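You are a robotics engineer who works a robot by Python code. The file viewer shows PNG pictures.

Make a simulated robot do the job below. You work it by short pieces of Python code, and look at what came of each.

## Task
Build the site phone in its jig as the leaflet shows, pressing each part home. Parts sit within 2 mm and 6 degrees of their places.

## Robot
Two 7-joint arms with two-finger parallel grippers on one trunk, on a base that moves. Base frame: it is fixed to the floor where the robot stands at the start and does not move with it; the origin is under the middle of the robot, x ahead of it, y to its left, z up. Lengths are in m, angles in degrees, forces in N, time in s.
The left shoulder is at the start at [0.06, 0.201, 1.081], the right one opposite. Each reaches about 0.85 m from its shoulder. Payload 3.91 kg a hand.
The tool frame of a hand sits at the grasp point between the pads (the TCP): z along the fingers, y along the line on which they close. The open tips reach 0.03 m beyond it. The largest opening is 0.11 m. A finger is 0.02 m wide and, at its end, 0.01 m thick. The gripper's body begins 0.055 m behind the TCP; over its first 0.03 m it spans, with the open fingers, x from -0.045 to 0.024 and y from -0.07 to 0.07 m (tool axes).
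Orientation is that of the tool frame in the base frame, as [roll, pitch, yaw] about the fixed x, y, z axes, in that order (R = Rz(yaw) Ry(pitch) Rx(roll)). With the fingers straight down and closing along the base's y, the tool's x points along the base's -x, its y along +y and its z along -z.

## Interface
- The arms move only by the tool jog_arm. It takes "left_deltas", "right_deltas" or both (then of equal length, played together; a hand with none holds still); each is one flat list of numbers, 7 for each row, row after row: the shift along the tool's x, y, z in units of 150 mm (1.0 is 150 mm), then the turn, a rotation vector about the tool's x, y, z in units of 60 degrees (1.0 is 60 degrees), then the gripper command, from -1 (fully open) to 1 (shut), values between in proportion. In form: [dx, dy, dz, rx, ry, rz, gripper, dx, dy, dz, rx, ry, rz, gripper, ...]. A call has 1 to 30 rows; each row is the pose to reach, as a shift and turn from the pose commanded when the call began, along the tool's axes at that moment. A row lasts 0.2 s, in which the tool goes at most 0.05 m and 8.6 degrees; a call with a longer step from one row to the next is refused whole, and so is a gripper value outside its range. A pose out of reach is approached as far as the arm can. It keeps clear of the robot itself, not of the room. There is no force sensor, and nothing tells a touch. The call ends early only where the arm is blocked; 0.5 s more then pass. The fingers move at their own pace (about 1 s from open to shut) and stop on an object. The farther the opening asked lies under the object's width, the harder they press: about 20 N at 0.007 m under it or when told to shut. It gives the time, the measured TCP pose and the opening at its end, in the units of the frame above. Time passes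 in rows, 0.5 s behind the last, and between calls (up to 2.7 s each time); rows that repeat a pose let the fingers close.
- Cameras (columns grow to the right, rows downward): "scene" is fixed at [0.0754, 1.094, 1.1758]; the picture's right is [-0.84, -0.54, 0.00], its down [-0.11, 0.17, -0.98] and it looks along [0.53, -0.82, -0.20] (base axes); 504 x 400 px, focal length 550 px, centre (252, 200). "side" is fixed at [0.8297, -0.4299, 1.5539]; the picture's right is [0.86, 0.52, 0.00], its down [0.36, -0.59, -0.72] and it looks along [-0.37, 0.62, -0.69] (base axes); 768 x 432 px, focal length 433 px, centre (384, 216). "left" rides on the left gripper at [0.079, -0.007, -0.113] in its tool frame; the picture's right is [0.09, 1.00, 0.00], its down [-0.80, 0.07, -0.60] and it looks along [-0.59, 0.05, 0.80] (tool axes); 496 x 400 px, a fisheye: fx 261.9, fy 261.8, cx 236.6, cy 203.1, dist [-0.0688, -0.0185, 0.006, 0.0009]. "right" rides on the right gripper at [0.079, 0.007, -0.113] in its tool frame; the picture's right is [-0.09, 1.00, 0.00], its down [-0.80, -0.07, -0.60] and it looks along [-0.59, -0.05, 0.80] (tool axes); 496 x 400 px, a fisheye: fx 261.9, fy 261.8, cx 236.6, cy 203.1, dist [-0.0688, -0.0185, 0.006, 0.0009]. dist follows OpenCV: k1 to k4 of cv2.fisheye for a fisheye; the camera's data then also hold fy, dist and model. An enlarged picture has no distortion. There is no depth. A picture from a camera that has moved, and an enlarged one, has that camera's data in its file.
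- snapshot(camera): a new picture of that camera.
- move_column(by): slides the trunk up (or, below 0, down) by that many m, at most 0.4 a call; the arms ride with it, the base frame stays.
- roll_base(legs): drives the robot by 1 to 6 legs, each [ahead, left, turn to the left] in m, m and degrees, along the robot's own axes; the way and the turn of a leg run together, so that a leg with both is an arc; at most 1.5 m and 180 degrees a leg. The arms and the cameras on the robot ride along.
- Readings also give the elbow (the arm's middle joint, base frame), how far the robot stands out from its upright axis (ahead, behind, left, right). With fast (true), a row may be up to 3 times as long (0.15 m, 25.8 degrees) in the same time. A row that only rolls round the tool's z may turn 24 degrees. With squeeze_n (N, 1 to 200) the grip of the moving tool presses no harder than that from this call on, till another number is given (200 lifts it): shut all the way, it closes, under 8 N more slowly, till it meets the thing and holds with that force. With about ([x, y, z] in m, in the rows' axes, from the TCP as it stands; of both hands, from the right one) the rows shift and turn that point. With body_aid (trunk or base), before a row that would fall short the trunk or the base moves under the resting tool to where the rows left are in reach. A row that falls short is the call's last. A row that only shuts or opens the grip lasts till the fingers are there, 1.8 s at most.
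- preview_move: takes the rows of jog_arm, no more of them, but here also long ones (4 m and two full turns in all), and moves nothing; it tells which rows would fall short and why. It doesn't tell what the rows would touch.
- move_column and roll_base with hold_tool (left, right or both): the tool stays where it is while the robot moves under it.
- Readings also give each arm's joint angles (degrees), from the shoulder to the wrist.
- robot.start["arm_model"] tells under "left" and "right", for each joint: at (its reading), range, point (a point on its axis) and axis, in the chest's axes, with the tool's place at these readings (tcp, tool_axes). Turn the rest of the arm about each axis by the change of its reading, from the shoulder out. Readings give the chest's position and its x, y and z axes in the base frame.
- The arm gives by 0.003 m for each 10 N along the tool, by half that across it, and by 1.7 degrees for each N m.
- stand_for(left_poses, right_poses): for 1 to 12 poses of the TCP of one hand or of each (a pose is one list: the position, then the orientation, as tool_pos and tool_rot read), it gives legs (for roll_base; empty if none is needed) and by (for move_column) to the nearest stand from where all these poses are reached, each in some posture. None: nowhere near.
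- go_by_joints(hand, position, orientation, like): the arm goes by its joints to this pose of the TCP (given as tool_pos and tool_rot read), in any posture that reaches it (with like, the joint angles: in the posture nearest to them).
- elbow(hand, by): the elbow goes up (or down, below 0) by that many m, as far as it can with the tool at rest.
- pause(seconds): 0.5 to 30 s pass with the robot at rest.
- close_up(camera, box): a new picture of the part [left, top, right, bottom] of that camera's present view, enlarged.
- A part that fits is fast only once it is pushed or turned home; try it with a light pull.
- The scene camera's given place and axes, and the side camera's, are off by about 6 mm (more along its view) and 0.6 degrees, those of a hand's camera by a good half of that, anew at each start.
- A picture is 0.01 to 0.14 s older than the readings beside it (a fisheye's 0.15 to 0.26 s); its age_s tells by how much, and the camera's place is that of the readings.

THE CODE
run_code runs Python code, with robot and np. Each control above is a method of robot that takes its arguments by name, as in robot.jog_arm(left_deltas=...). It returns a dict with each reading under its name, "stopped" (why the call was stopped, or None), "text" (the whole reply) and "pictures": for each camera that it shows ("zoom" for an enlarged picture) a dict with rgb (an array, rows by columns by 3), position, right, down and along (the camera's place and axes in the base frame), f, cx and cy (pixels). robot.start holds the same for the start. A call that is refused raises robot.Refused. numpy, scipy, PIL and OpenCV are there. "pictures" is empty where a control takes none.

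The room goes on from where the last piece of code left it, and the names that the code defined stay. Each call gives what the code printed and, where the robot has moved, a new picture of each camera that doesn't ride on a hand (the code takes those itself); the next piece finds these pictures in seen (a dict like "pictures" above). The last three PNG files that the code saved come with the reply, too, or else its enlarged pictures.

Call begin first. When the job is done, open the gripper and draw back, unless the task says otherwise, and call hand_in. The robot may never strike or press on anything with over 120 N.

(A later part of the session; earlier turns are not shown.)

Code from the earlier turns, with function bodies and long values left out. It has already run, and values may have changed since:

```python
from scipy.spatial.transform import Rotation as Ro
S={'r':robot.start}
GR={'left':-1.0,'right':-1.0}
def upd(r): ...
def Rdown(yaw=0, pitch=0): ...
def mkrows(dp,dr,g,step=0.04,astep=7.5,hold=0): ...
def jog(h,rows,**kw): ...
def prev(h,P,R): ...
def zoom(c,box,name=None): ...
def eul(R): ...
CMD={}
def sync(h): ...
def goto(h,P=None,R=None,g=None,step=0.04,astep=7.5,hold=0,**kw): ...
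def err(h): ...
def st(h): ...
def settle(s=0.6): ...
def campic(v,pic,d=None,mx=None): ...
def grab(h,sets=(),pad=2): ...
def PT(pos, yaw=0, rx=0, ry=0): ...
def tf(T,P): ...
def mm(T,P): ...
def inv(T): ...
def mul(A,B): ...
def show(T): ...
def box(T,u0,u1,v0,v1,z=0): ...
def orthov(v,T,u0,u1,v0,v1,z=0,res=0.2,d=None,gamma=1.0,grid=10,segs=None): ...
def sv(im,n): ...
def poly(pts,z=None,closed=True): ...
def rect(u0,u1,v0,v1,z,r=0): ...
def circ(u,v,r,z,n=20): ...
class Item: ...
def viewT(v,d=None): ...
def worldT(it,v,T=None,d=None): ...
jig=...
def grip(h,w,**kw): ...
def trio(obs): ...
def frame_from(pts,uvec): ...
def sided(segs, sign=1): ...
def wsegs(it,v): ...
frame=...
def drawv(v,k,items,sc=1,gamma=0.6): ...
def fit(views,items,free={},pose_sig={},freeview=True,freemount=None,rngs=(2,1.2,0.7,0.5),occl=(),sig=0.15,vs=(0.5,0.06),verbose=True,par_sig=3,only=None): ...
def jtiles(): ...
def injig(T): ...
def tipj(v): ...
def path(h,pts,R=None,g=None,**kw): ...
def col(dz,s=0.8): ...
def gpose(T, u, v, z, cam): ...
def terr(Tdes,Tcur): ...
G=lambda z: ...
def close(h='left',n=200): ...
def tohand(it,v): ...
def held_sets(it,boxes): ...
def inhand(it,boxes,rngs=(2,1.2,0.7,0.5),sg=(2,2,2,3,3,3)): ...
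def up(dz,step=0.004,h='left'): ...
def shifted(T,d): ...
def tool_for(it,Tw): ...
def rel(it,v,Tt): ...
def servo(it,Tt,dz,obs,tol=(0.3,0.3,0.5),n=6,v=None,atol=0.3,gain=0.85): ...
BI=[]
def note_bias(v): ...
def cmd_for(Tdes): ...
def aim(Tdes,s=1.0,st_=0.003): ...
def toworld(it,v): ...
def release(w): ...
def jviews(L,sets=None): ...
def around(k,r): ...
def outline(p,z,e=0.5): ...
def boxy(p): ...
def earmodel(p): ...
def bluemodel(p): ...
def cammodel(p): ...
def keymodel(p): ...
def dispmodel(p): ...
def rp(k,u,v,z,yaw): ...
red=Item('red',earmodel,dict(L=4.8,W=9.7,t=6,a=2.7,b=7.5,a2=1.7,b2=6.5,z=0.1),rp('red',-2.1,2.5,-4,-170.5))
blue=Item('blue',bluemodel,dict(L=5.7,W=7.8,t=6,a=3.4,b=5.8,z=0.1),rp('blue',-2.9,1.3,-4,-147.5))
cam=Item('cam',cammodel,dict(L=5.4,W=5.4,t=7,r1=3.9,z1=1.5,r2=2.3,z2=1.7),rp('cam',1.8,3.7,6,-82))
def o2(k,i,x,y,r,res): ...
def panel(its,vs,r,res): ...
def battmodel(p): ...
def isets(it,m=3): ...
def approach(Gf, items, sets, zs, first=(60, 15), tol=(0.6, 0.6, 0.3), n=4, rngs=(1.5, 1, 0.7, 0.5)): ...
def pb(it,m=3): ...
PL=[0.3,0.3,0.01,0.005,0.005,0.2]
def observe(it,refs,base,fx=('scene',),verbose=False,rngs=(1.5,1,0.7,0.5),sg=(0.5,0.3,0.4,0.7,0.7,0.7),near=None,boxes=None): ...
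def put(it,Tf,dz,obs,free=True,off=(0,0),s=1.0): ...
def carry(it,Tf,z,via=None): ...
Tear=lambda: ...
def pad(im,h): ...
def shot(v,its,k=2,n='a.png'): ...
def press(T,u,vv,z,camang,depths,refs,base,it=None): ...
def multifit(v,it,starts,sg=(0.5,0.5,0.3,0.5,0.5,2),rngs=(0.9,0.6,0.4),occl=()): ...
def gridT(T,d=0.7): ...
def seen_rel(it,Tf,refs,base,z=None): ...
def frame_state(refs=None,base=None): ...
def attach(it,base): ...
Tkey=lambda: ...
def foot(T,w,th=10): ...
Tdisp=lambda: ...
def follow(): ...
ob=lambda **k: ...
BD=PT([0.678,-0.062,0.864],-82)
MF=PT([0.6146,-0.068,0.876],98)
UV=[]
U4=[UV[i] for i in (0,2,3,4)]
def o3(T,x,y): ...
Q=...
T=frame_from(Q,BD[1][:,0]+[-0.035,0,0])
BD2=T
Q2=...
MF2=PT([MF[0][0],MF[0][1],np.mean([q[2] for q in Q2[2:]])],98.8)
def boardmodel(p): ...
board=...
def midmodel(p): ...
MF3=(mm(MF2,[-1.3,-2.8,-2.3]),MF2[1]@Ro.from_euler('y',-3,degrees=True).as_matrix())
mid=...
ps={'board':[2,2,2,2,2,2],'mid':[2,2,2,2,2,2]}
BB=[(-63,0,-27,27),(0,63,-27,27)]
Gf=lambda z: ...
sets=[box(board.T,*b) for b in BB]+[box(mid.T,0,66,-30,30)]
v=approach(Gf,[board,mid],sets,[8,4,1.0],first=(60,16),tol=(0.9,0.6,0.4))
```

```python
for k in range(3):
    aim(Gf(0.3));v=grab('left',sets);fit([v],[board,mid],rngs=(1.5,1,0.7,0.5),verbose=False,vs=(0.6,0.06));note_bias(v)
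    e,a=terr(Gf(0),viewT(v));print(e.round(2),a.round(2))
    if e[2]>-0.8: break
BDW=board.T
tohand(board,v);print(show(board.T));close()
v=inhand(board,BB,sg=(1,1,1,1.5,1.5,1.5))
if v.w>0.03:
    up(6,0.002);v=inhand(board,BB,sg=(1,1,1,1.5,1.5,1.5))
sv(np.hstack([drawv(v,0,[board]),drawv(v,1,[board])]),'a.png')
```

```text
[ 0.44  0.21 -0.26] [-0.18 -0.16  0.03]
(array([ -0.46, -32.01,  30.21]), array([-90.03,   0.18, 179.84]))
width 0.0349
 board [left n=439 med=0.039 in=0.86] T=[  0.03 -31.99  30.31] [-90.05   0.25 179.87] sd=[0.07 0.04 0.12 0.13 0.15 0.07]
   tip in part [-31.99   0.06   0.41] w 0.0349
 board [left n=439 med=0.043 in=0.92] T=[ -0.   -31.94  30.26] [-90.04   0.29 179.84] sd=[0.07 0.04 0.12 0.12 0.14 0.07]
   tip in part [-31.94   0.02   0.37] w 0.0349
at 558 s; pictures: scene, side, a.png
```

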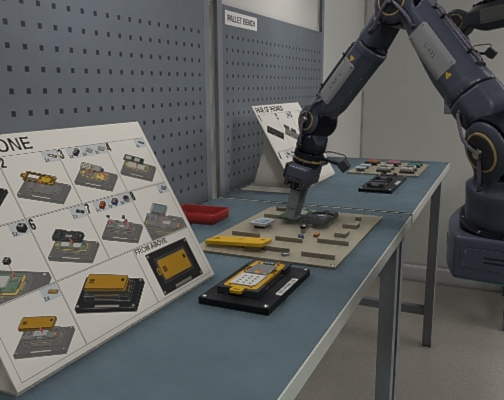

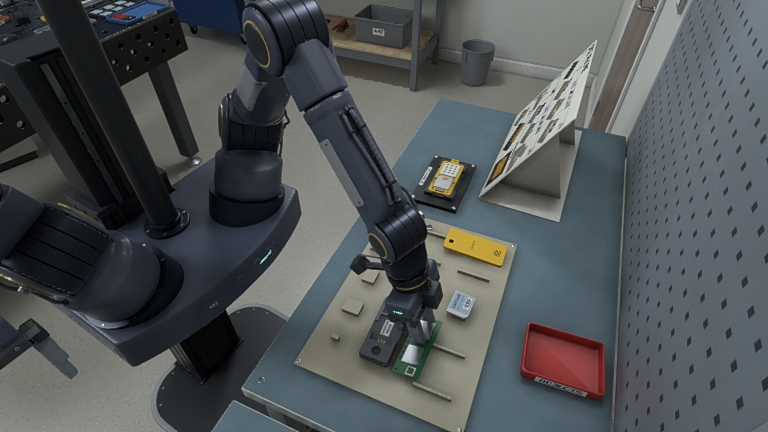

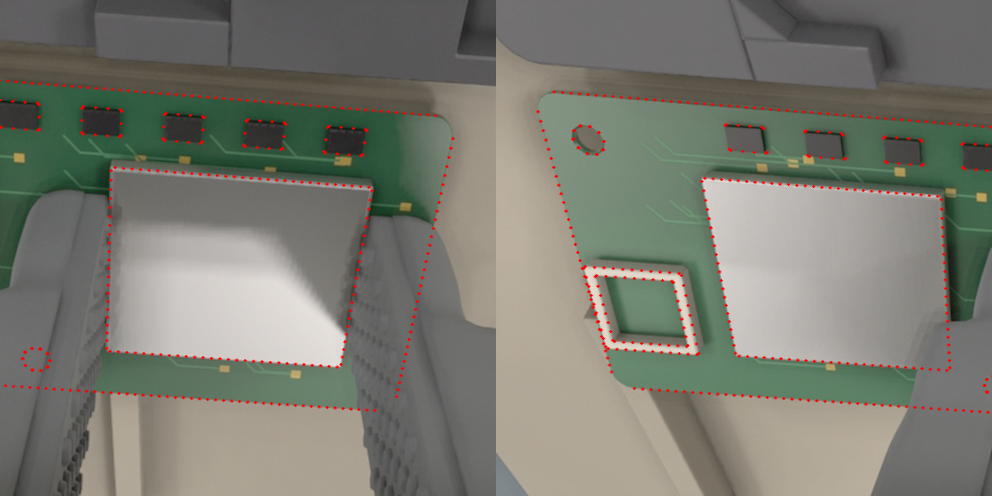

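```python
up(35,0.006)
def framemodel2(p):
    s=rect(-p.L,p.L,-p.W,p.W,-p.e,6)[:3]+poly([(-p.L,-22),(-p.L,-11.5)],-p.e,False)+poly([(-p.L,22),(-p.L,11.5)],-p.e,False)
    for k in(-1,1): s+=poly([(p.n0,k*(p.dv+1)),(p.n0,k*p.nv),(p.n1,k*p.nv),(p.n1,k*(p.dv+1))],0,False)+poly([(-35,k*p.W),(35,k*p.W)],-p.t,False)[:0]
    s+=sided(poly([(-38,-p.W),(38,-p.W)],-p.t,False))+sided(poly([(38,p.W),(-38,p.W)],-p.t,False))
    for u,v in[(p.b0,18),(p.b0,-18),(p.b1,-19),(p.b2,18)]: s+=circ(u,v*p.bs/18,p.br,p.bz,10)
    s+=rect(p.tu,-60,-p.tv,p.tv,p.tz,2.5)[3:]+poly([(-75,p.tv),(-65,p.tv)],p.tz,False)+poly([(-75,-p.tv),(-65,-p.tv)],p.tz,False)
    return s
frame.model=framemodel2
Tbd=lambda:shifted(frame.T,[0,-0.05,2.65+1.2])
carry(board,Tbd,16,via=[0.56,0.2,0.965])
ob=lambda **k:observe(board,[jig,frame],frame,**{'fx':('side','scene'),'boxes':BB,**k})
v=ob(verbose=True);print(rel(board,v,Tbd()));v=ob(verbose=True);print(rel(board,v,Tbd()));note_bias(v)
def shot2(v,its,ks=(2,3),n='a.png'):
    top=np.hstack([drawv(v,k,its) for k in ks]);bot=np.hstack([pad(drawv(f,-1,its[:1])[:,:496] if f.h=='scene' else drawv(f,-1,its[:1])[:,136:632],432) for f in v.others])
    sv(np.vstack([top,bot]),n)
shot2(v,[board,frame])
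```

```text
jig [left n=606 med=0.036 in=0.94]
 frame [left n=179 med=0.015 in=0.99] T=[524.64 373.57 875.04] [-81.97  -0.04   0.01] sd=[0.03 0.07 0.01 0.   0.   0.05]
 board [left n=439 med=0.054 in=0.88] [side n=430 med=0.070 in=0.91] [scene n=341 med=0.134 in=0.71] T=[  0.01 -32.06  30.4 ] [ -90.17    0.16 -179.93] sd=[0.04 0.04 0.06 0.05 0.08 0.03]
(array([ 2.1099,  0.6948, 14.7385]), array([0.1994, 0.152 , 0.357 ]))
 jig [left n=607 med=0.037 in=0.94]
 frame [left n=179 med=0.014 in=0.99] T=[524.64 373.57 875.04] [-81.97  -0.04   0.01] sd=[0.03 0.07 0.01 0.   0.   0.05]
 board [left n=439 med=0.054 in=0.87] [side n=430 med=0.067 in=0.91] [scene n=340 med=0.130 in=0.72] T=[  0.01 -32.06  30.4 ] [ -90.17    0.16 -179.93] sd=[0.04 0.04 0.06 0.05 0.08 0.03]
(array([ 2.1145,  0.6953, 14.7373]), array([0.1998, 0.1507, 0.3558]))
at 569 s; pictures: scene, side, a.png
```

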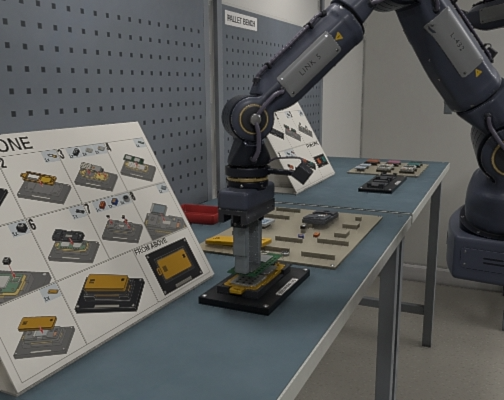

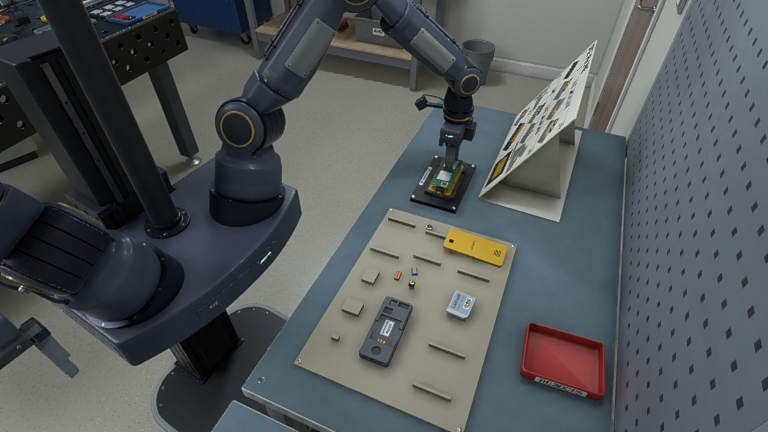

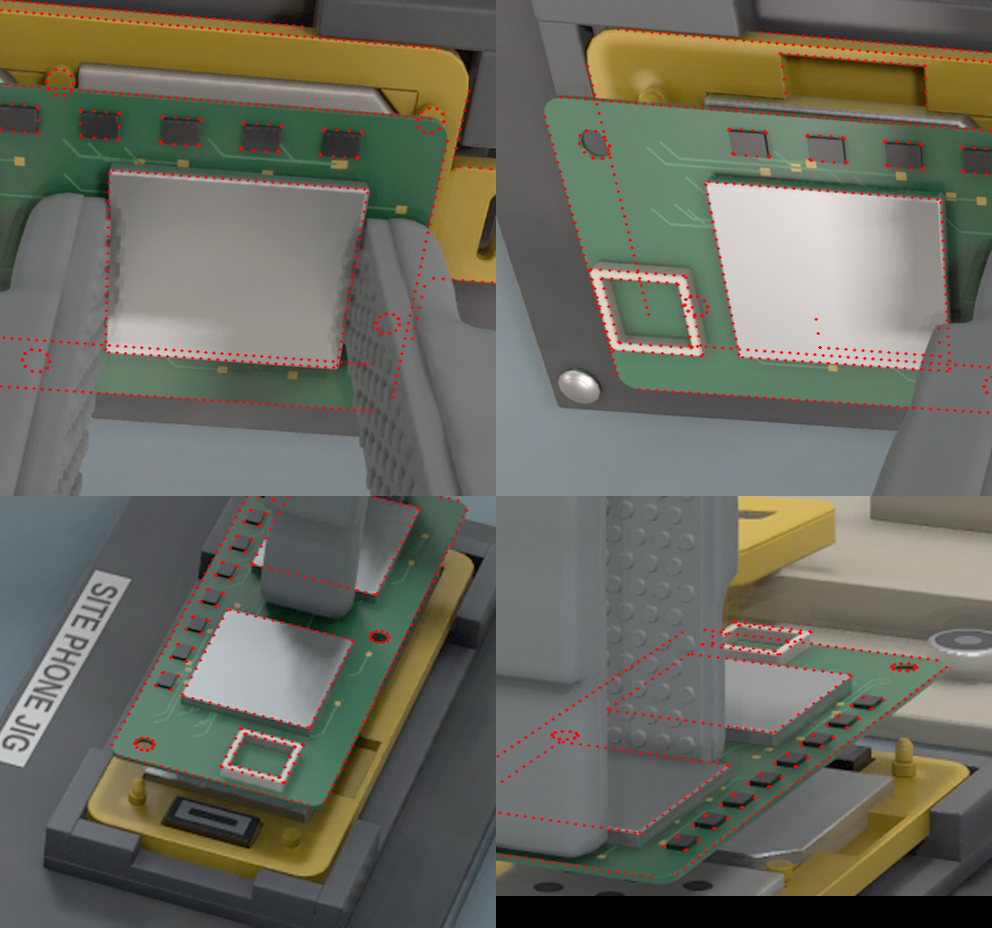

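```python
for dz in (12,9.5,7.5,6): v=put(board,Tbd,dz,ob)
v=put(board,Tbd,2.5,ob,free=False)
shot2(v,[board])
```

```text
aim 12.0 part [-0.13  0.91 12.56] [ 0.03  0.25 -0.23] | hand [  0.07 -32.09  30.25] [ -90.09   -0.01 -179.98] bias [ 1.95 -1.49 -0.65]
  aim 9.5 part [ 0.4  -0.12  9.16] [-0.15 -0.12 -0.25] | hand [  0.05 -32.08  30.28] [-90.09   0.05 180.  ] bias [ 1.47 -2.09 -1.23]
  aim 7.5 part [-0.24 -0.4   7.21] [-0.19 -0.2  -0.25] | hand [  0.05 -32.08  30.29] [-90.1    0.07 179.95] bias [ 1.12 -1.6  -1.37]
  aim 6.0 part [-0.44 -0.46  5.51] [-0.16 -0.22 -0.25] | hand [  0.04 -32.06  30.31] [ -90.09    0.11 -179.97] bias [ 0.98 -1.4  -1.66]
  aim 2.5 part [-0.04 -0.17  2.29] [-0.07 -0.25 -0.24] | hand [  0.03 -32.03  30.33] [ -90.1     0.16 -179.89] bias [ 1.23 -1.72 -1.51]
at 577 s; pictures: scene, side, a.png
```

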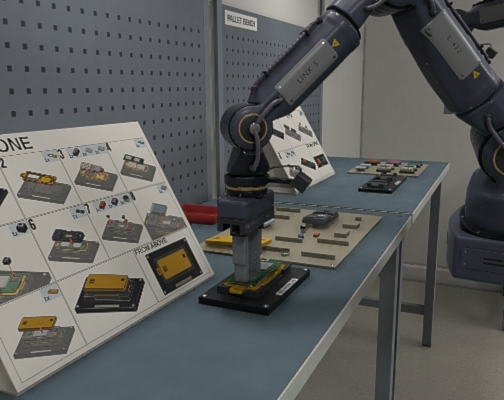

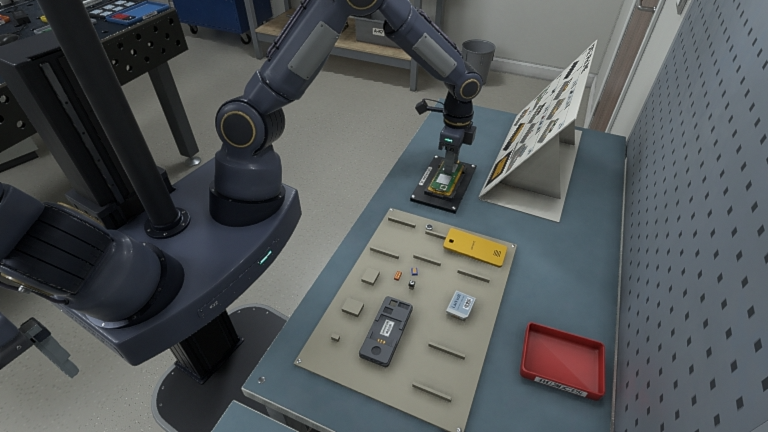

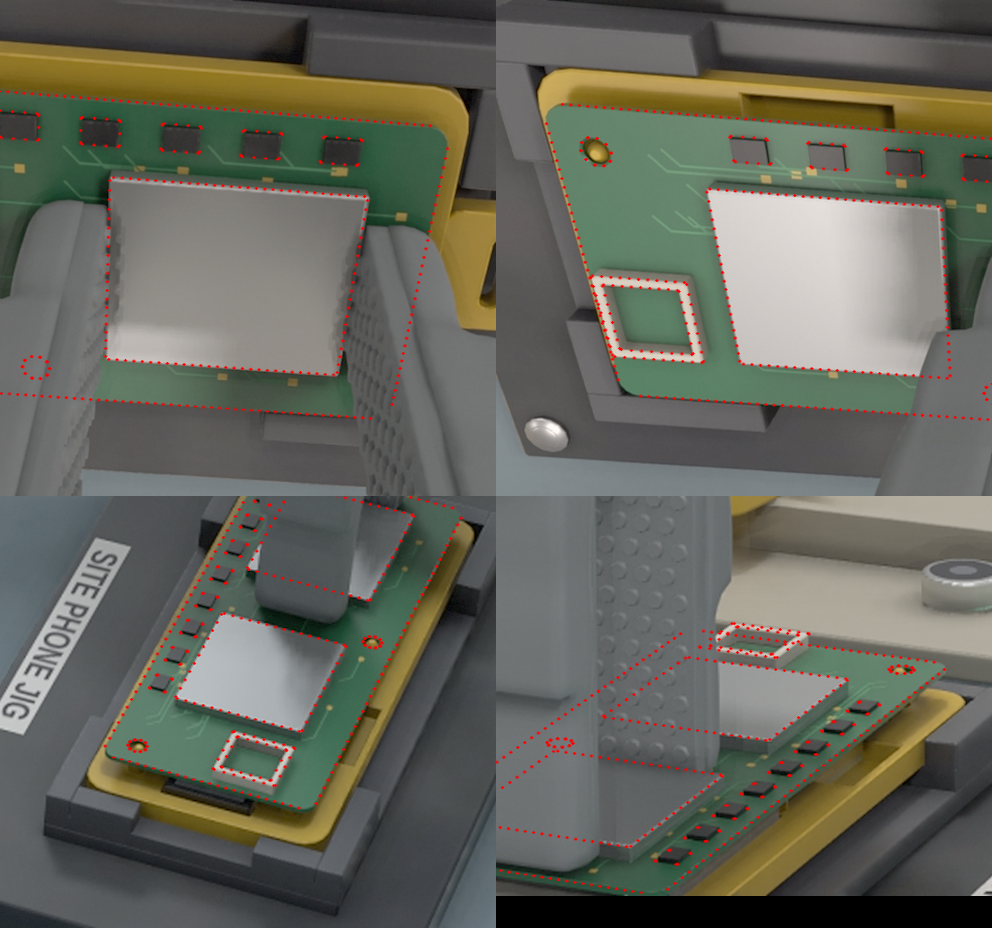

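```python
for dz in (0.5,-1.5,-4): v=put(board,Tbd,dz,ob,free=False);print('      frame',*show(injig(frame.T)))
shot2(v,[board])
```

```text
aim 0.5 part [ 0.25 -0.11  0.44] [-0.11 -0.25 -0.21] | hand [  0.07 -32.06  30.35] [ -90.1     0.15 -179.95] bias [ 1.37 -1.85 -1.39]
      frame [ 0.13 -0.42  4.9 ] [-0.1  -0.02  0.05]
  aim -1.5 part [-0.22 -0.09 -0.31] [ 0.12 -0.01 -0.16] | hand [  0.04 -32.02  30.34] [ -90.12    0.19 -179.9 ] bias [ 1.21 -1.38  0.  ]
      frame [-0.01 -0.43  4.9 ] [-0.1  -0.02  0.05]
  aim -4.0 part [-0.22 -0.09 -0.3 ] [ 0.12 -0.   -0.16] | hand [  0.04 -32.02  30.34] [ -90.12    0.18 -179.9 ] bias [ 1.25 -1.46  2.48]
      frame [-0.01 -0.43  4.9 ] [-0.1  -0.02  0.05]
at 582 s; pictures: scene, side, a.png
```

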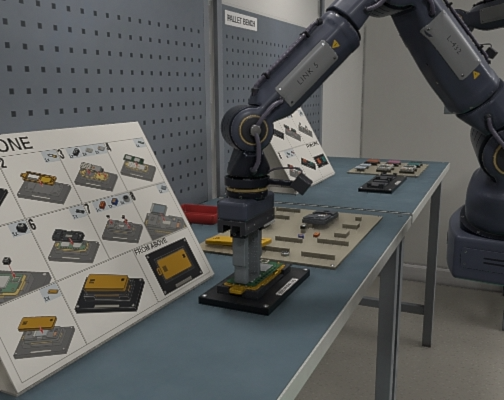

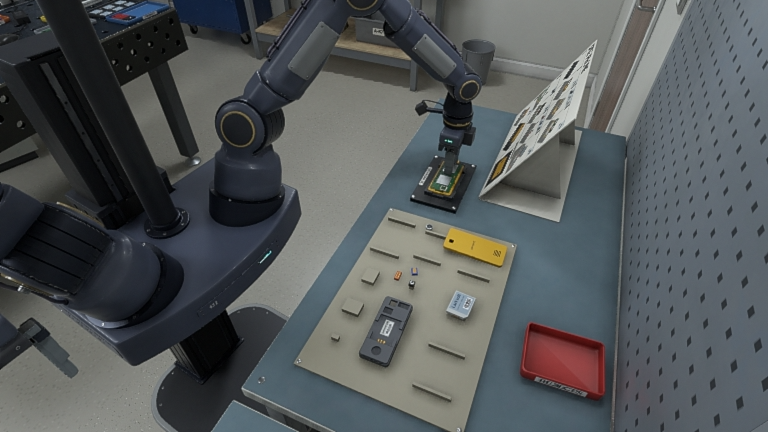

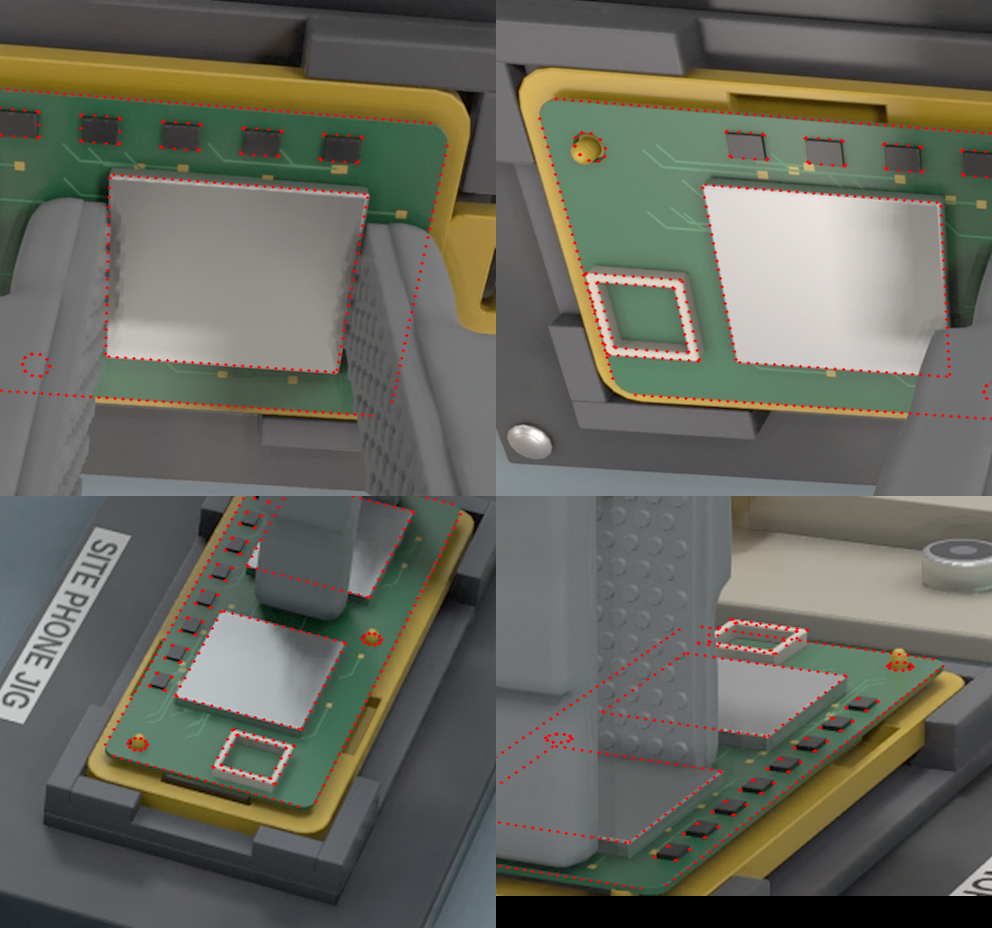

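```python
v=put(board,Tbd,-7,ob,free=False)
v=put(board,Tbd,-0.5,ob,free=False)
aim(tool_for(board,shifted(Tbd(),[0,0,1.2])));v=frame_state([frame,board]);print('   board in jig',*show(injig(worldT(board,v))))
v=put(board,Tbd,-3,ob,free=False)
v=put(board,Tbd,-0.5,ob,free=False)
toworld(board,v);release(0.042);up(9,0.003);grip('left',0)
v=press(Tbd(),21,0,2.5,-90,[-6,-3,2,5,-7],[jig,frame],frame)
```

```text
aim -7.0 part [-0.22 -0.08 -0.32] [ 0.12 -0.01 -0.17] | hand [  0.06 -32.02  30.25] [ -90.11    0.24 -179.98] bias [ 1.26 -1.45  5.42]
  aim -0.5 part [-0.09 -0.26 -0.21] [ 0.03  0.02 -0.  ] | hand [  0.07 -32.05  30.28] [-90.14   0.2  179.99] bias [ 1.04 -1.97 -0.9 ]
  frame in jig [ 0.18 -0.55  5.1 ] [0.03 0.19 0.34] tip [-31.99  -0.61  10.33] w 0.0349
   board in jig [ 0.05 -0.79  9.99] [-0.08 -0.01  0.09]
  aim -3.0 part [ 0.3  -0.1  -0.31] [ 0.1  -0.03 -0.03] | hand [  0.04 -32.03  30.28] [ -90.14    0.22 -179.98] bias [ 1.22 -1.73  1.48]
  aim -0.5 part [ 0.3  -0.17 -0.3 ] [ 0.11 -0.   -0.02] | hand [  0.06 -32.06  30.27] [ -90.13    0.17 -179.98] bias [ 1.06 -1.42 -1.05]
  press aim 8.5 tip [20.44  0.54  8.2 ] force ~-1 N
  press aim 5.5 tip [20.25  0.34  5.25] force ~-1 N
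  press aim 0.5 tip [20.24  0.3   2.58] force ~7 N
  press aim -2.5 tip [20.23  0.3   2.54] force ~17 N
  press aim 9.5 tip [21.07 -0.09  8.97] force ~-2 N
at 606 s; pictures: scene, side, 1936_zoom.png, 1940_zoom.png, 1941_zoom.png
```

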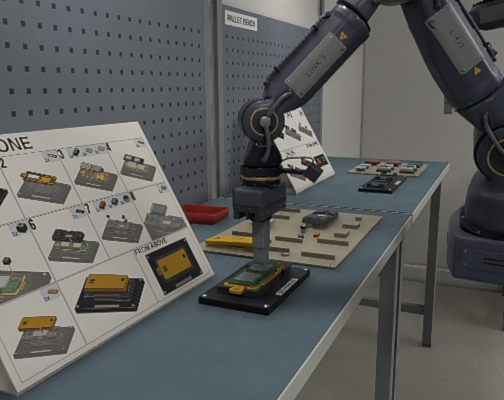

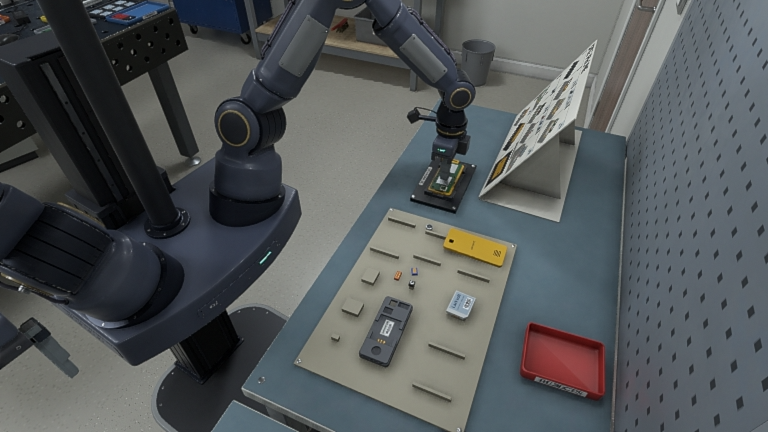

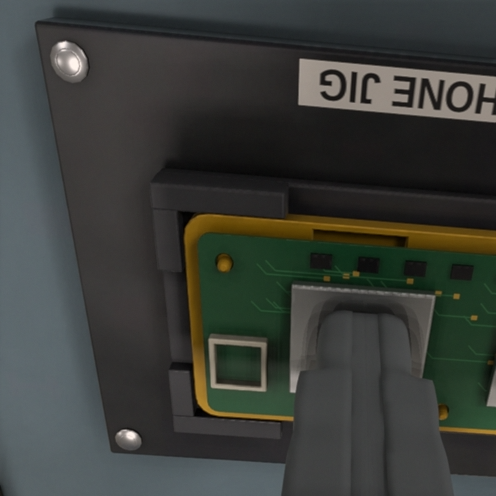

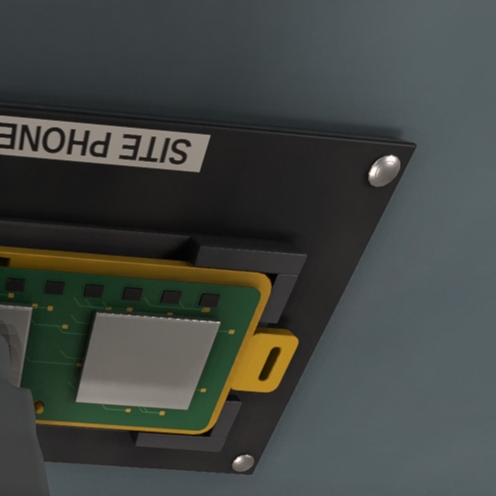

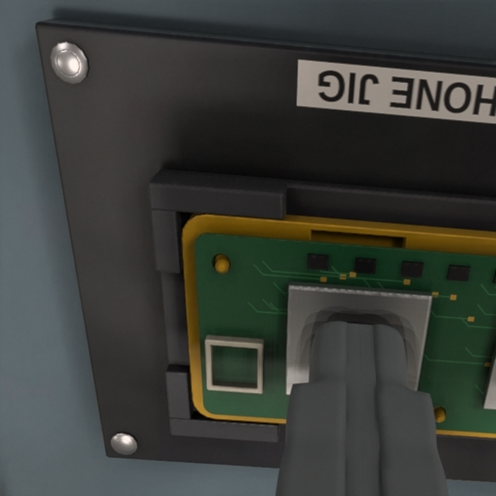

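```python
up(60,0.02);grip('left',0.11)
bs=[box(Tbd(),*b) for b in BB]
AV=jviews([(0,20,100,8,-5),(30,0,90,-82,0),(-20,0,90,98,0)],sets=jtiles()+bs)
board.T=Tbd()
fit(AV,[jig],rngs=(2,1.2,0.7),occl=[frame],verbose=False)
fit(AV,[jig,frame,board],pose_sig={'frame':PL,'board':[1,1,1,1,1,1]},rngs=(1,0.7,0.5),verbose=False)
fit(AV,[jig,frame,board],free={'board':[k for k in board.par if k!='t']},pose_sig={'frame':PL,'board':[1,1,1,1,1,1]},rngs=(0.5,0.4),par_sig=0.5)
print(show(injig(frame.T)),show(mul(inv(frame.T),board.T)))
goto('left',[0.55,0.2,0.98],Rdown(8));grip('left',0.021)
Gf=lambda z:gpose(cam.T,0,0,z,180)
goto('left',[0.608,0.045,0.97],Gf(0)[1])
refs=[cam,red,blue,mid]
v=approach(Gf,refs,[isets(i) for i in refs[:3]]+[box(mid.T,20,66,-30,30)],[7,3,-3.0],first=(50,16),tol=(0.8,0.5,0.35))
sv(np.hstack([orthov(AV[0],frame.T,-80,70,-35,35,z=3.5,res=0.16,gamma=0.8,grid=0)[:,:],drawv(v,0,[cam])[:438]]),'a.png')
```

```text
jig [left n=2548 med=0.056 in=0.90]
 frame [left n=768 med=0.041 in=0.90] T=[524.47 374.2  875.04] [-81.92  -0.04   0.01] sd=[0.02 0.03 0.01 0.   0.   0.03]
 board [left n=1602 med=0.033 in=0.97] T=[524.19 373.67 879.06] [-81.92   0.1    0.15] sd=[0.02 0.04 0.07 0.08 0.11 0.03] {'L': 59.63, 'W': 24.33, 's0': -49.54, 's1': -13.9, 's2': 4.01, 's3': 37.68, 'sv': 14.79, 'sz': 2.92, 'h1u': -2.99, 'h1v': 18.89, 'h2u': 53.69, 'h2v': -17.89, 'hr': 2.13, 'cu': 50.7, 'cv': 7.92, 'co': 7.17, 'ci': 5.76, 'cz': 2.64, 'k0': -45.28, 'kd': 10.95, 'ka': 2.59, 'kb': 1.86, 'kv': -20.13, 'kz': 0.47}
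(array([-0.48, -0.5 ,  4.9 ]), array([-0.02, -0.02,  0.05])) (array([ 0.48, -0.35,  4.03]), array([-0.  ,  0.13,  0.14]))
 cam
 red [left n=74 med=0.324 in=0.41]
 blue [left n=46 med=0.862 in=0.11]
 mid
  to go [336.45 -36.22 -10.78] [ -0.11   0.01 100.06] d [ 0.1 -0.2  0.4] bias [-84.8 327.6  -8.2]
Traceback (most recent call last):
  File "code82", line 14, in <module>
    v=approach(Gf,refs,[isets(i) for i in refs[:3]]+[box(mid.T,20,66,-30,30)],[7,3,-3.0],first=(50,16),tol=(0.8,0.5,0.35))
  File "code51", line 21, in approach
    v=grab('left',sets);fit([v],items,rngs=rngs,verbose=(i==0),vs=(0.6,0.06));b=note_bias(v)
                        ~~~^^^^^^^^^^^^^^^^^^^^^^^^^^^^^^^^^^^^^^^^^^^^^^^^^^
  File "code31", line 34, in fit
    w0=np.concatenate([m['w']*getattr(v,'wt',1) for v,_,m in Ms]);r=resid(y,Ms)
ValueError: need at least one array to concatenate
at 634 s; pictures: scene, side, 1983_zoom.png, 1984_zoom.png, 1985_zoom.png
```

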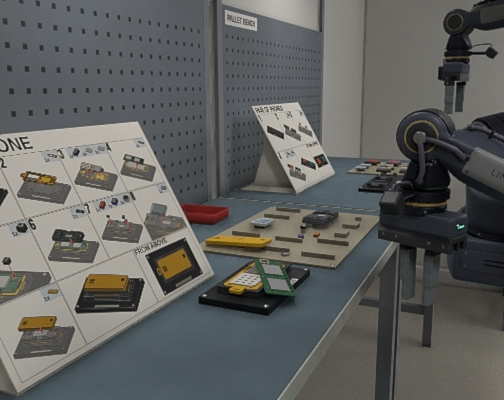

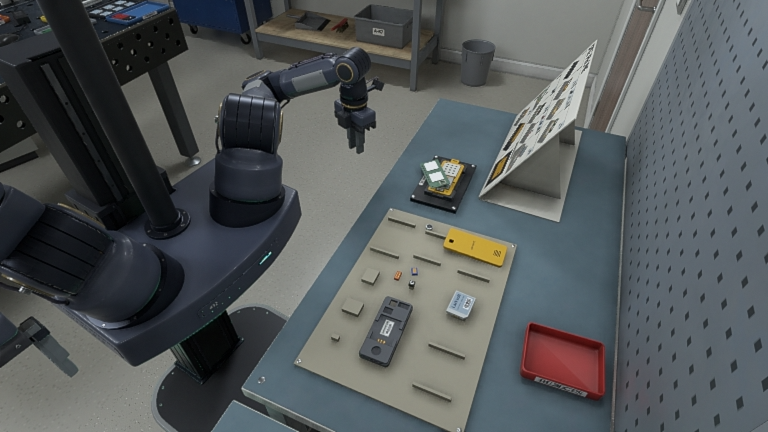

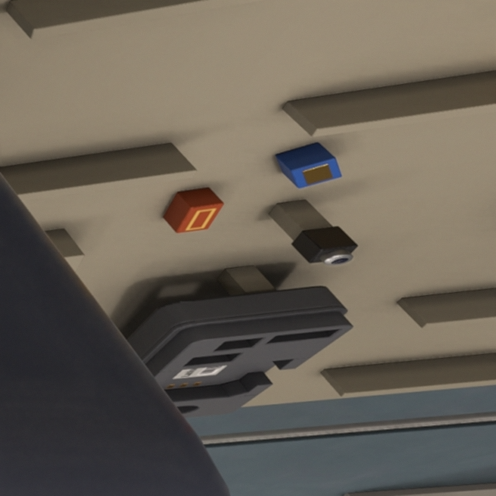

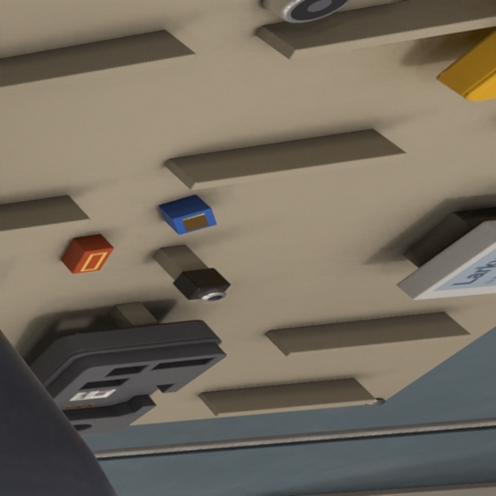

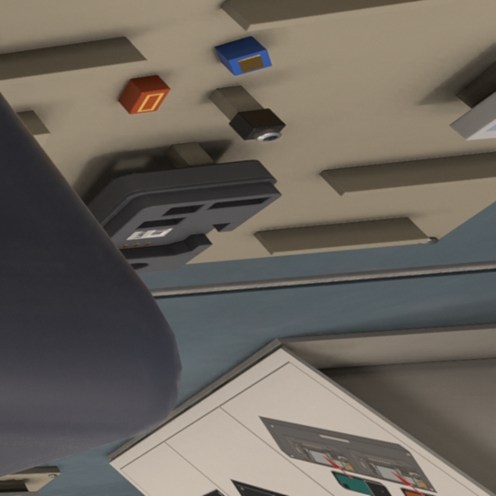

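```python
print(S['r']['text']);print(CMD['left'][0],show(CMD['left']))
for a in AV: print(show(a.T),show(a.cmd))
z=zoom('side',[400,145,490,220],'a.png')
z=zoom('scene',[190,245,320,325],'b.png')
z=zoom('side',[290,190,530,432],'c.png')
```

```text
time: 634.0
left_tool_pos: [0.2685, 0.3528, 0.9058]
left_tool_rot: [-179.6, 0.2, 74.3]
left_grip_width: 0.0208
left_joint angles: [129.7, 91.2, 121.6, 129.2, -91.7, 114.9, -111.1]
left_elbow: [-0.0138, 0.3266, 0.9849]
right_tool_pos: [0.419, -0.4772, 1.131]
right_tool_rot: [-179.9, -0.1, 179.9]
right_grip_width: 0.1101
right_joint angles: [-7.7, -15.3, -17.7, 110.0, -24.7, 81.9, -6.5]
right_elbow: [0.1125, -0.4419, 1.3776]
trunk travel left (down, up): [-0.525, 0.065]
robot x, y, heading: [0.1463, -0.1191, -0.3]
stands out: [0.323, 0.287, 0.573, 0.429]
chest position: [0.1409, -0.1173, 1.0767]
chest axes: [[1.0, -0.0025, 0.0], [0.0025, 1.0, -0.0004], [0.0, 0.0004, 1.0]]
[ 0.693  -0.2854  0.9185] (array([ 693.04, -285.39,  918.49]), array([-161.57,   -0.07, -179.93]))
(array([546.22, 374.21, 967.94]), array([-171.84,   -4.99, -179.89])) (array([544.89, 376.64, 970.13]), array([-172.,   -5., -180.]))
(array([530.56, 341.99, 958.09]), array([  98.21,    0.01, -179.71])) (array([529.3 , 344.12, 960.15]), array([ 98.,   0., 180.]))
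(array([526.22, 369.6 , 958.36]), array([ -1.95,   0.14, 179.99])) (array([522.26, 393.62, 960.14]), array([-82.,   0., 180.]))
at 634 s; pictures: a.png, b.png, c.png
```

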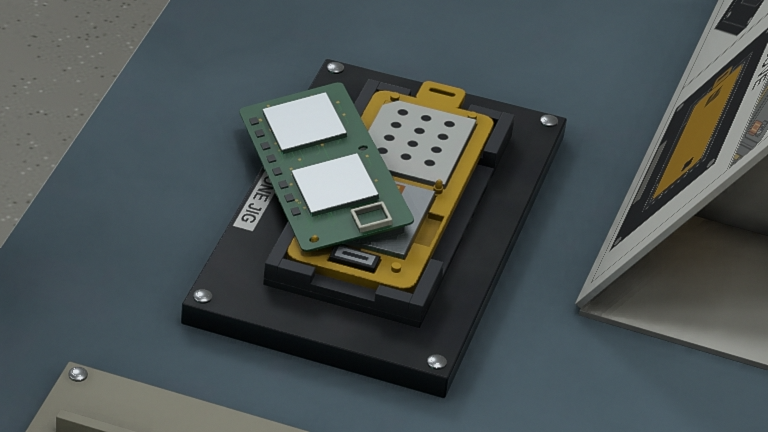

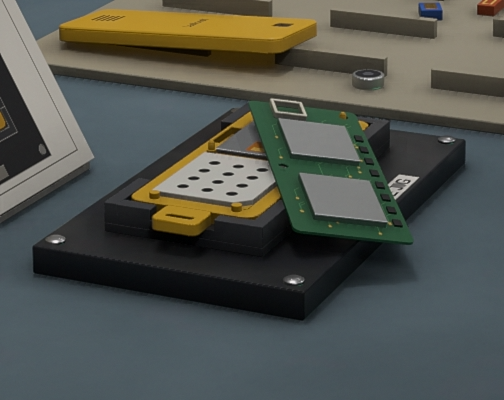

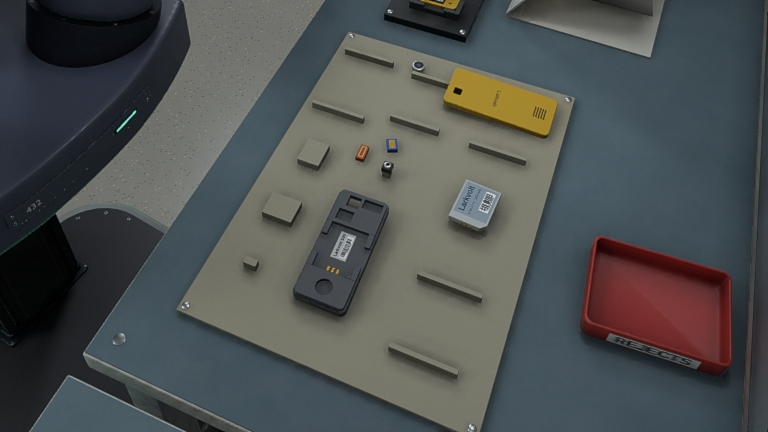

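```python
class Lost(Exception): pass
def check(h,tolp=0.0135,tola=2.5):
    e,a=err(h)
    if np.linalg.norm(e)>tolp*1000 or np.linalg.norm(a)>tola:
        print(S['r']['text']);sync(h);raise Lost('pose differs from command: %s %s'%(e.round(1),a.round(1)))
_goto=goto;_path=path
def short(r):
    t=r['text'].lower()
    return bool(r['stopped']) or 'short' in t or 'reach' in t
def goto(h,P=None,R=None,g=None,step=0.04,astep=7.5,hold=0,**kw):
    check(h);p0,R0=CMD[h]
    if P is None:P=p0
    if R is None:R=R0
    if g is not None: GR[h]=g
    dp=R0.T@(np.array(P,float)-p0); dr=Ro.from_matrix(R0.T@R).as_rotvec()
    if np.degrees(np.linalg.norm(dr))>140: raise Lost('turn too large, give a way point')
    rows=mkrows(dp,dr,GR[h],step,astep,hold)
    if np.linalg.norm(dp)>0.03 or np.linalg.norm(dr)>0.1:
        t=robot.preview_move(**{h+'_deltas':[float(x) for r in mkrows(dp,dr,GR[h],0.05,10) for x in r]})['text']
        if 'every row is in reach' not in t: raise Lost('preview: '+t)
    if len(rows)>30:
        k=min(28,len(rows)-hold-1);a=np.array(rows[k-1]); r=jog(h,rows[:k],**kw)
        CMD[h]=(p0+R0@(a[:3]*0.15),R0@Ro.from_rotvec(np.radians(a[3:6]*60)).as_matrix())
        if short(r): print(r['text']);sync(h);raise Lost('fell short')
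        return goto(h,P,R,g,step,astep,hold,**kw)
    r=jog(h,rows,**kw); CMD[h]=(np.array(P,float),R.copy())
    if short(r): print(r['text']);sync(h);raise Lost('fell short')
    check(h);return r
def path(h,pts,R=None,g=None,**kw):
    check(h);r=_path(h,pts,R,g,**kw)
    if short(r): print(r['text']);sync(h);raise Lost('fell short')
    check(h);return r
_nb=note_bias
def note_bias(v):
    b=_nb(v)
    if np.linalg.norm(b[:3])>0.013 or np.linalg.norm(b[3:])>0.04: BI.clear();raise Lost('bias too large %s'%b)
    return b
BI.clear();sync('left');sync('right')
p,R=CMD['left']
for d in ([0,0,0.1],[0,0,0.2],[0.03,0.03,0.12]): print(d,prev('left',p+d,R))
```

```text
[0, 0, 0.1] left hand would fall short: row 2 (row 2: joint 1, 6 at its end (1 is at the shoulder); short by 0.051 m and 0.0 degrees; another posture of the arm reaches the last pose; with body_aid the robot looks for a place from which the rows are in reach)
[0, 0, 0.2] left hand would fall short: row 2, 3, 4 (row 2: joint 1, 6 at its end (1 is at the shoulder); short by 0.051 m and 0.0 degrees; another posture of the arm reaches the last pose; with body_aid the robot looks for a place from which the rows are in reach)
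[0.03, 0.03, 0.12] every row is in reach
at 634 s; pictures: scene, side
```

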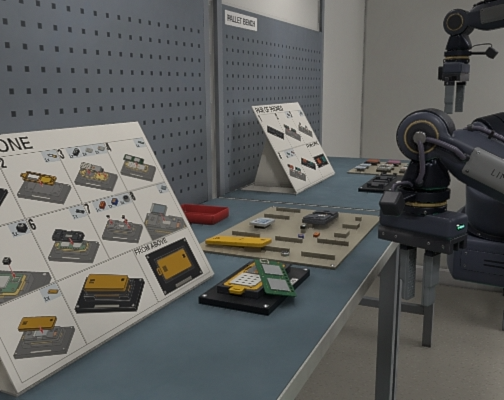

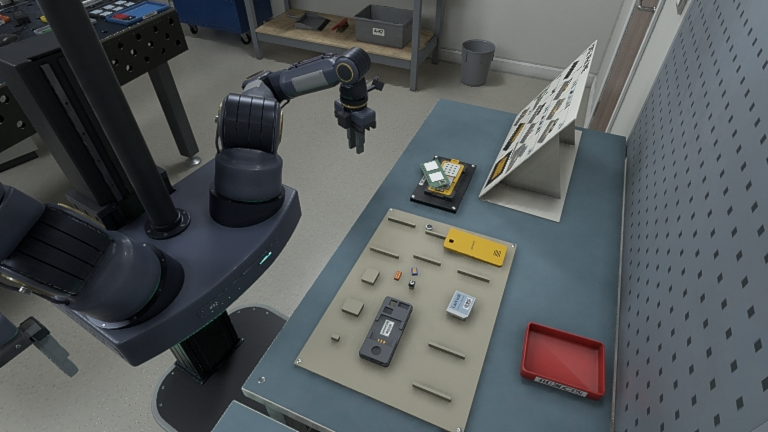

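```python
goto('left',p+[0.03,0.03,0.12],R,step=0.02);settle();st('left')
print(prev('left',CMD['left'][0]+[0.03,0.03,0.09],R))
```

```text
left [0.2979, 0.3831, 1.0269] [-179.6, 0.2, 74.3] w 0.0208 err [-0.6  0.3  1.1] [0. 0. 0.] q [129.3, 65.8, 128.9, 114.9, -70.5, 110.0, -111.0] t 636.5
every row is in reach
at 637 s; pictures: scene, side
```

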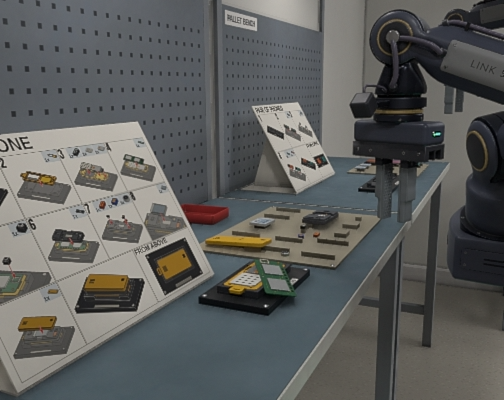

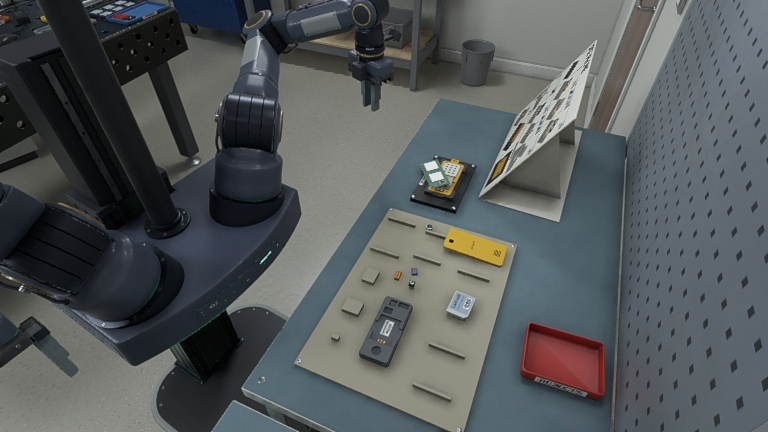

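```python
goto('left',CMD['left'][0]+[0.03,0.03,0.09],R,step=0.02);settle();st('left')
r=upd(robot.go_by_joints(hand='left',position=[0.42,0.36,1.12],orientation=[float(x) for x in eul(Rdown(8))],like=[15,5,-25,100,-15,65,-25]));print(r['text'])
settle(1);sync('left');sync('right');st('left')
```

```text
left [0.3277, 0.4111, 1.1178] [-179.6, 0.4, 74.5] w 0.0208 err [-0.8 -1.7  2. ] [-0.19  0.05  0.2 ] q [127.3, 50.8, 129.9, 98.0, -62.0, 111.6, -117.3] t 638.7
time: 643.4
left_tool_pos: [0.4208, 0.3596, 1.1194]
left_tool_rot: [179.8, -0.3, -171.8]
left_grip_width: 0.0208
left_joint angles: [20.0, -5.5, -17.1, 97.4, -18.2, 76.3, -26.2]
left_elbow: [0.1716, 0.1883, 1.4009]
right_tool_pos: [0.4195, -0.4778, 1.1311]
right_tool_rot: [-179.9, -0.1, 179.9]
right_grip_width: 0.1101
right_joint angles: [-7.8, -15.2, -18.0, 110.4, -24.7, 81.4, -6.5]
right_elbow: [0.1124, -0.442, 1.3842]
trunk travel left (down, up): [-0.525, 0.065]
robot x, y, heading: [0.1463, -0.1191, -0.3]
stands out: [0.332, 0.287, 0.538, 0.43]
chest position: [0.142, -0.1175, 1.0807]
chest axes: [[1.0, -0.0025, -0.0005], [0.0025, 1.0, -0.0002], [0.0005, 0.0002, 1.0]]
left [0.4209, 0.3594, 1.1194] [179.8, -0.3, -171.9] w 0.0208 err [0. 0. 0.] [0. 0. 0.] q [20.1, -5.5, -17.0, 97.4, -18.2, 76.2, -26.3] t 644.4
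at 644 s; pictures: scene, side
```

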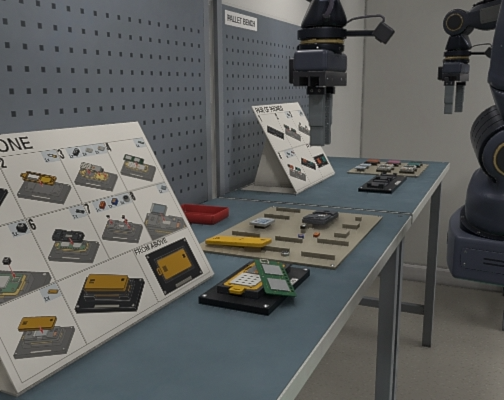

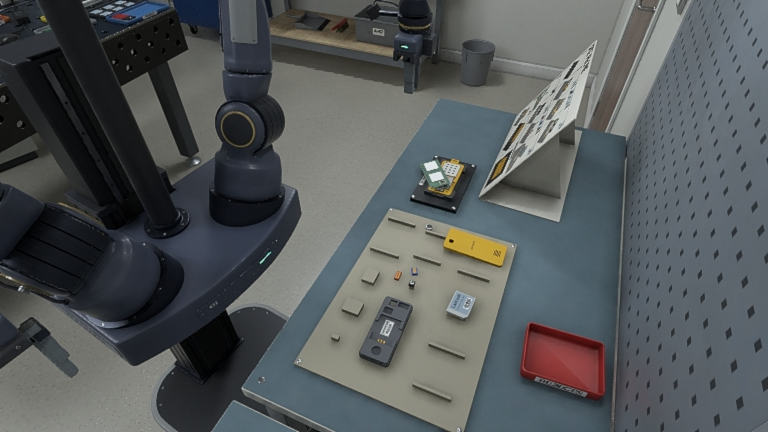

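```python
grip('left',0.11)
wide=[box(jig.T,-97,0,-90,58,0),box(jig.T,0,97,-90,58,0),box(jig.T,-40,20,-90,0,8),box(jig.T,10,70,-60,20,8)]
AV=jviews([(0,-10,110,8,-5),(20,-20,100,-60,0),(0,-20,100,8,10),(-10,-20,100,70,0)],sets=wide);st('left')
fit(AV,[jig],rngs=(2,1.2,0.7),occl=[frame])
sv(np.vstack([orthov(AV[i],jig.T,-100,100,-95,45,z=8,res=0.22,gamma=0.8) for i in (0,3)]),'a.png')
```

```text
left [0.5044, 0.3819, 0.9717] [-179.9, -0.1, -110.0] w 0.1095 err [0.5 1.  1.5] [-0.13 -0.06  0.  ] q [14.4, 20.6, -32.1, 96.3, -4.5, 52.1, 29.0] t 658.3
 jig [left n=2942 med=0.075 in=0.80]
at 658 s; pictures: scene, side, a.png
```

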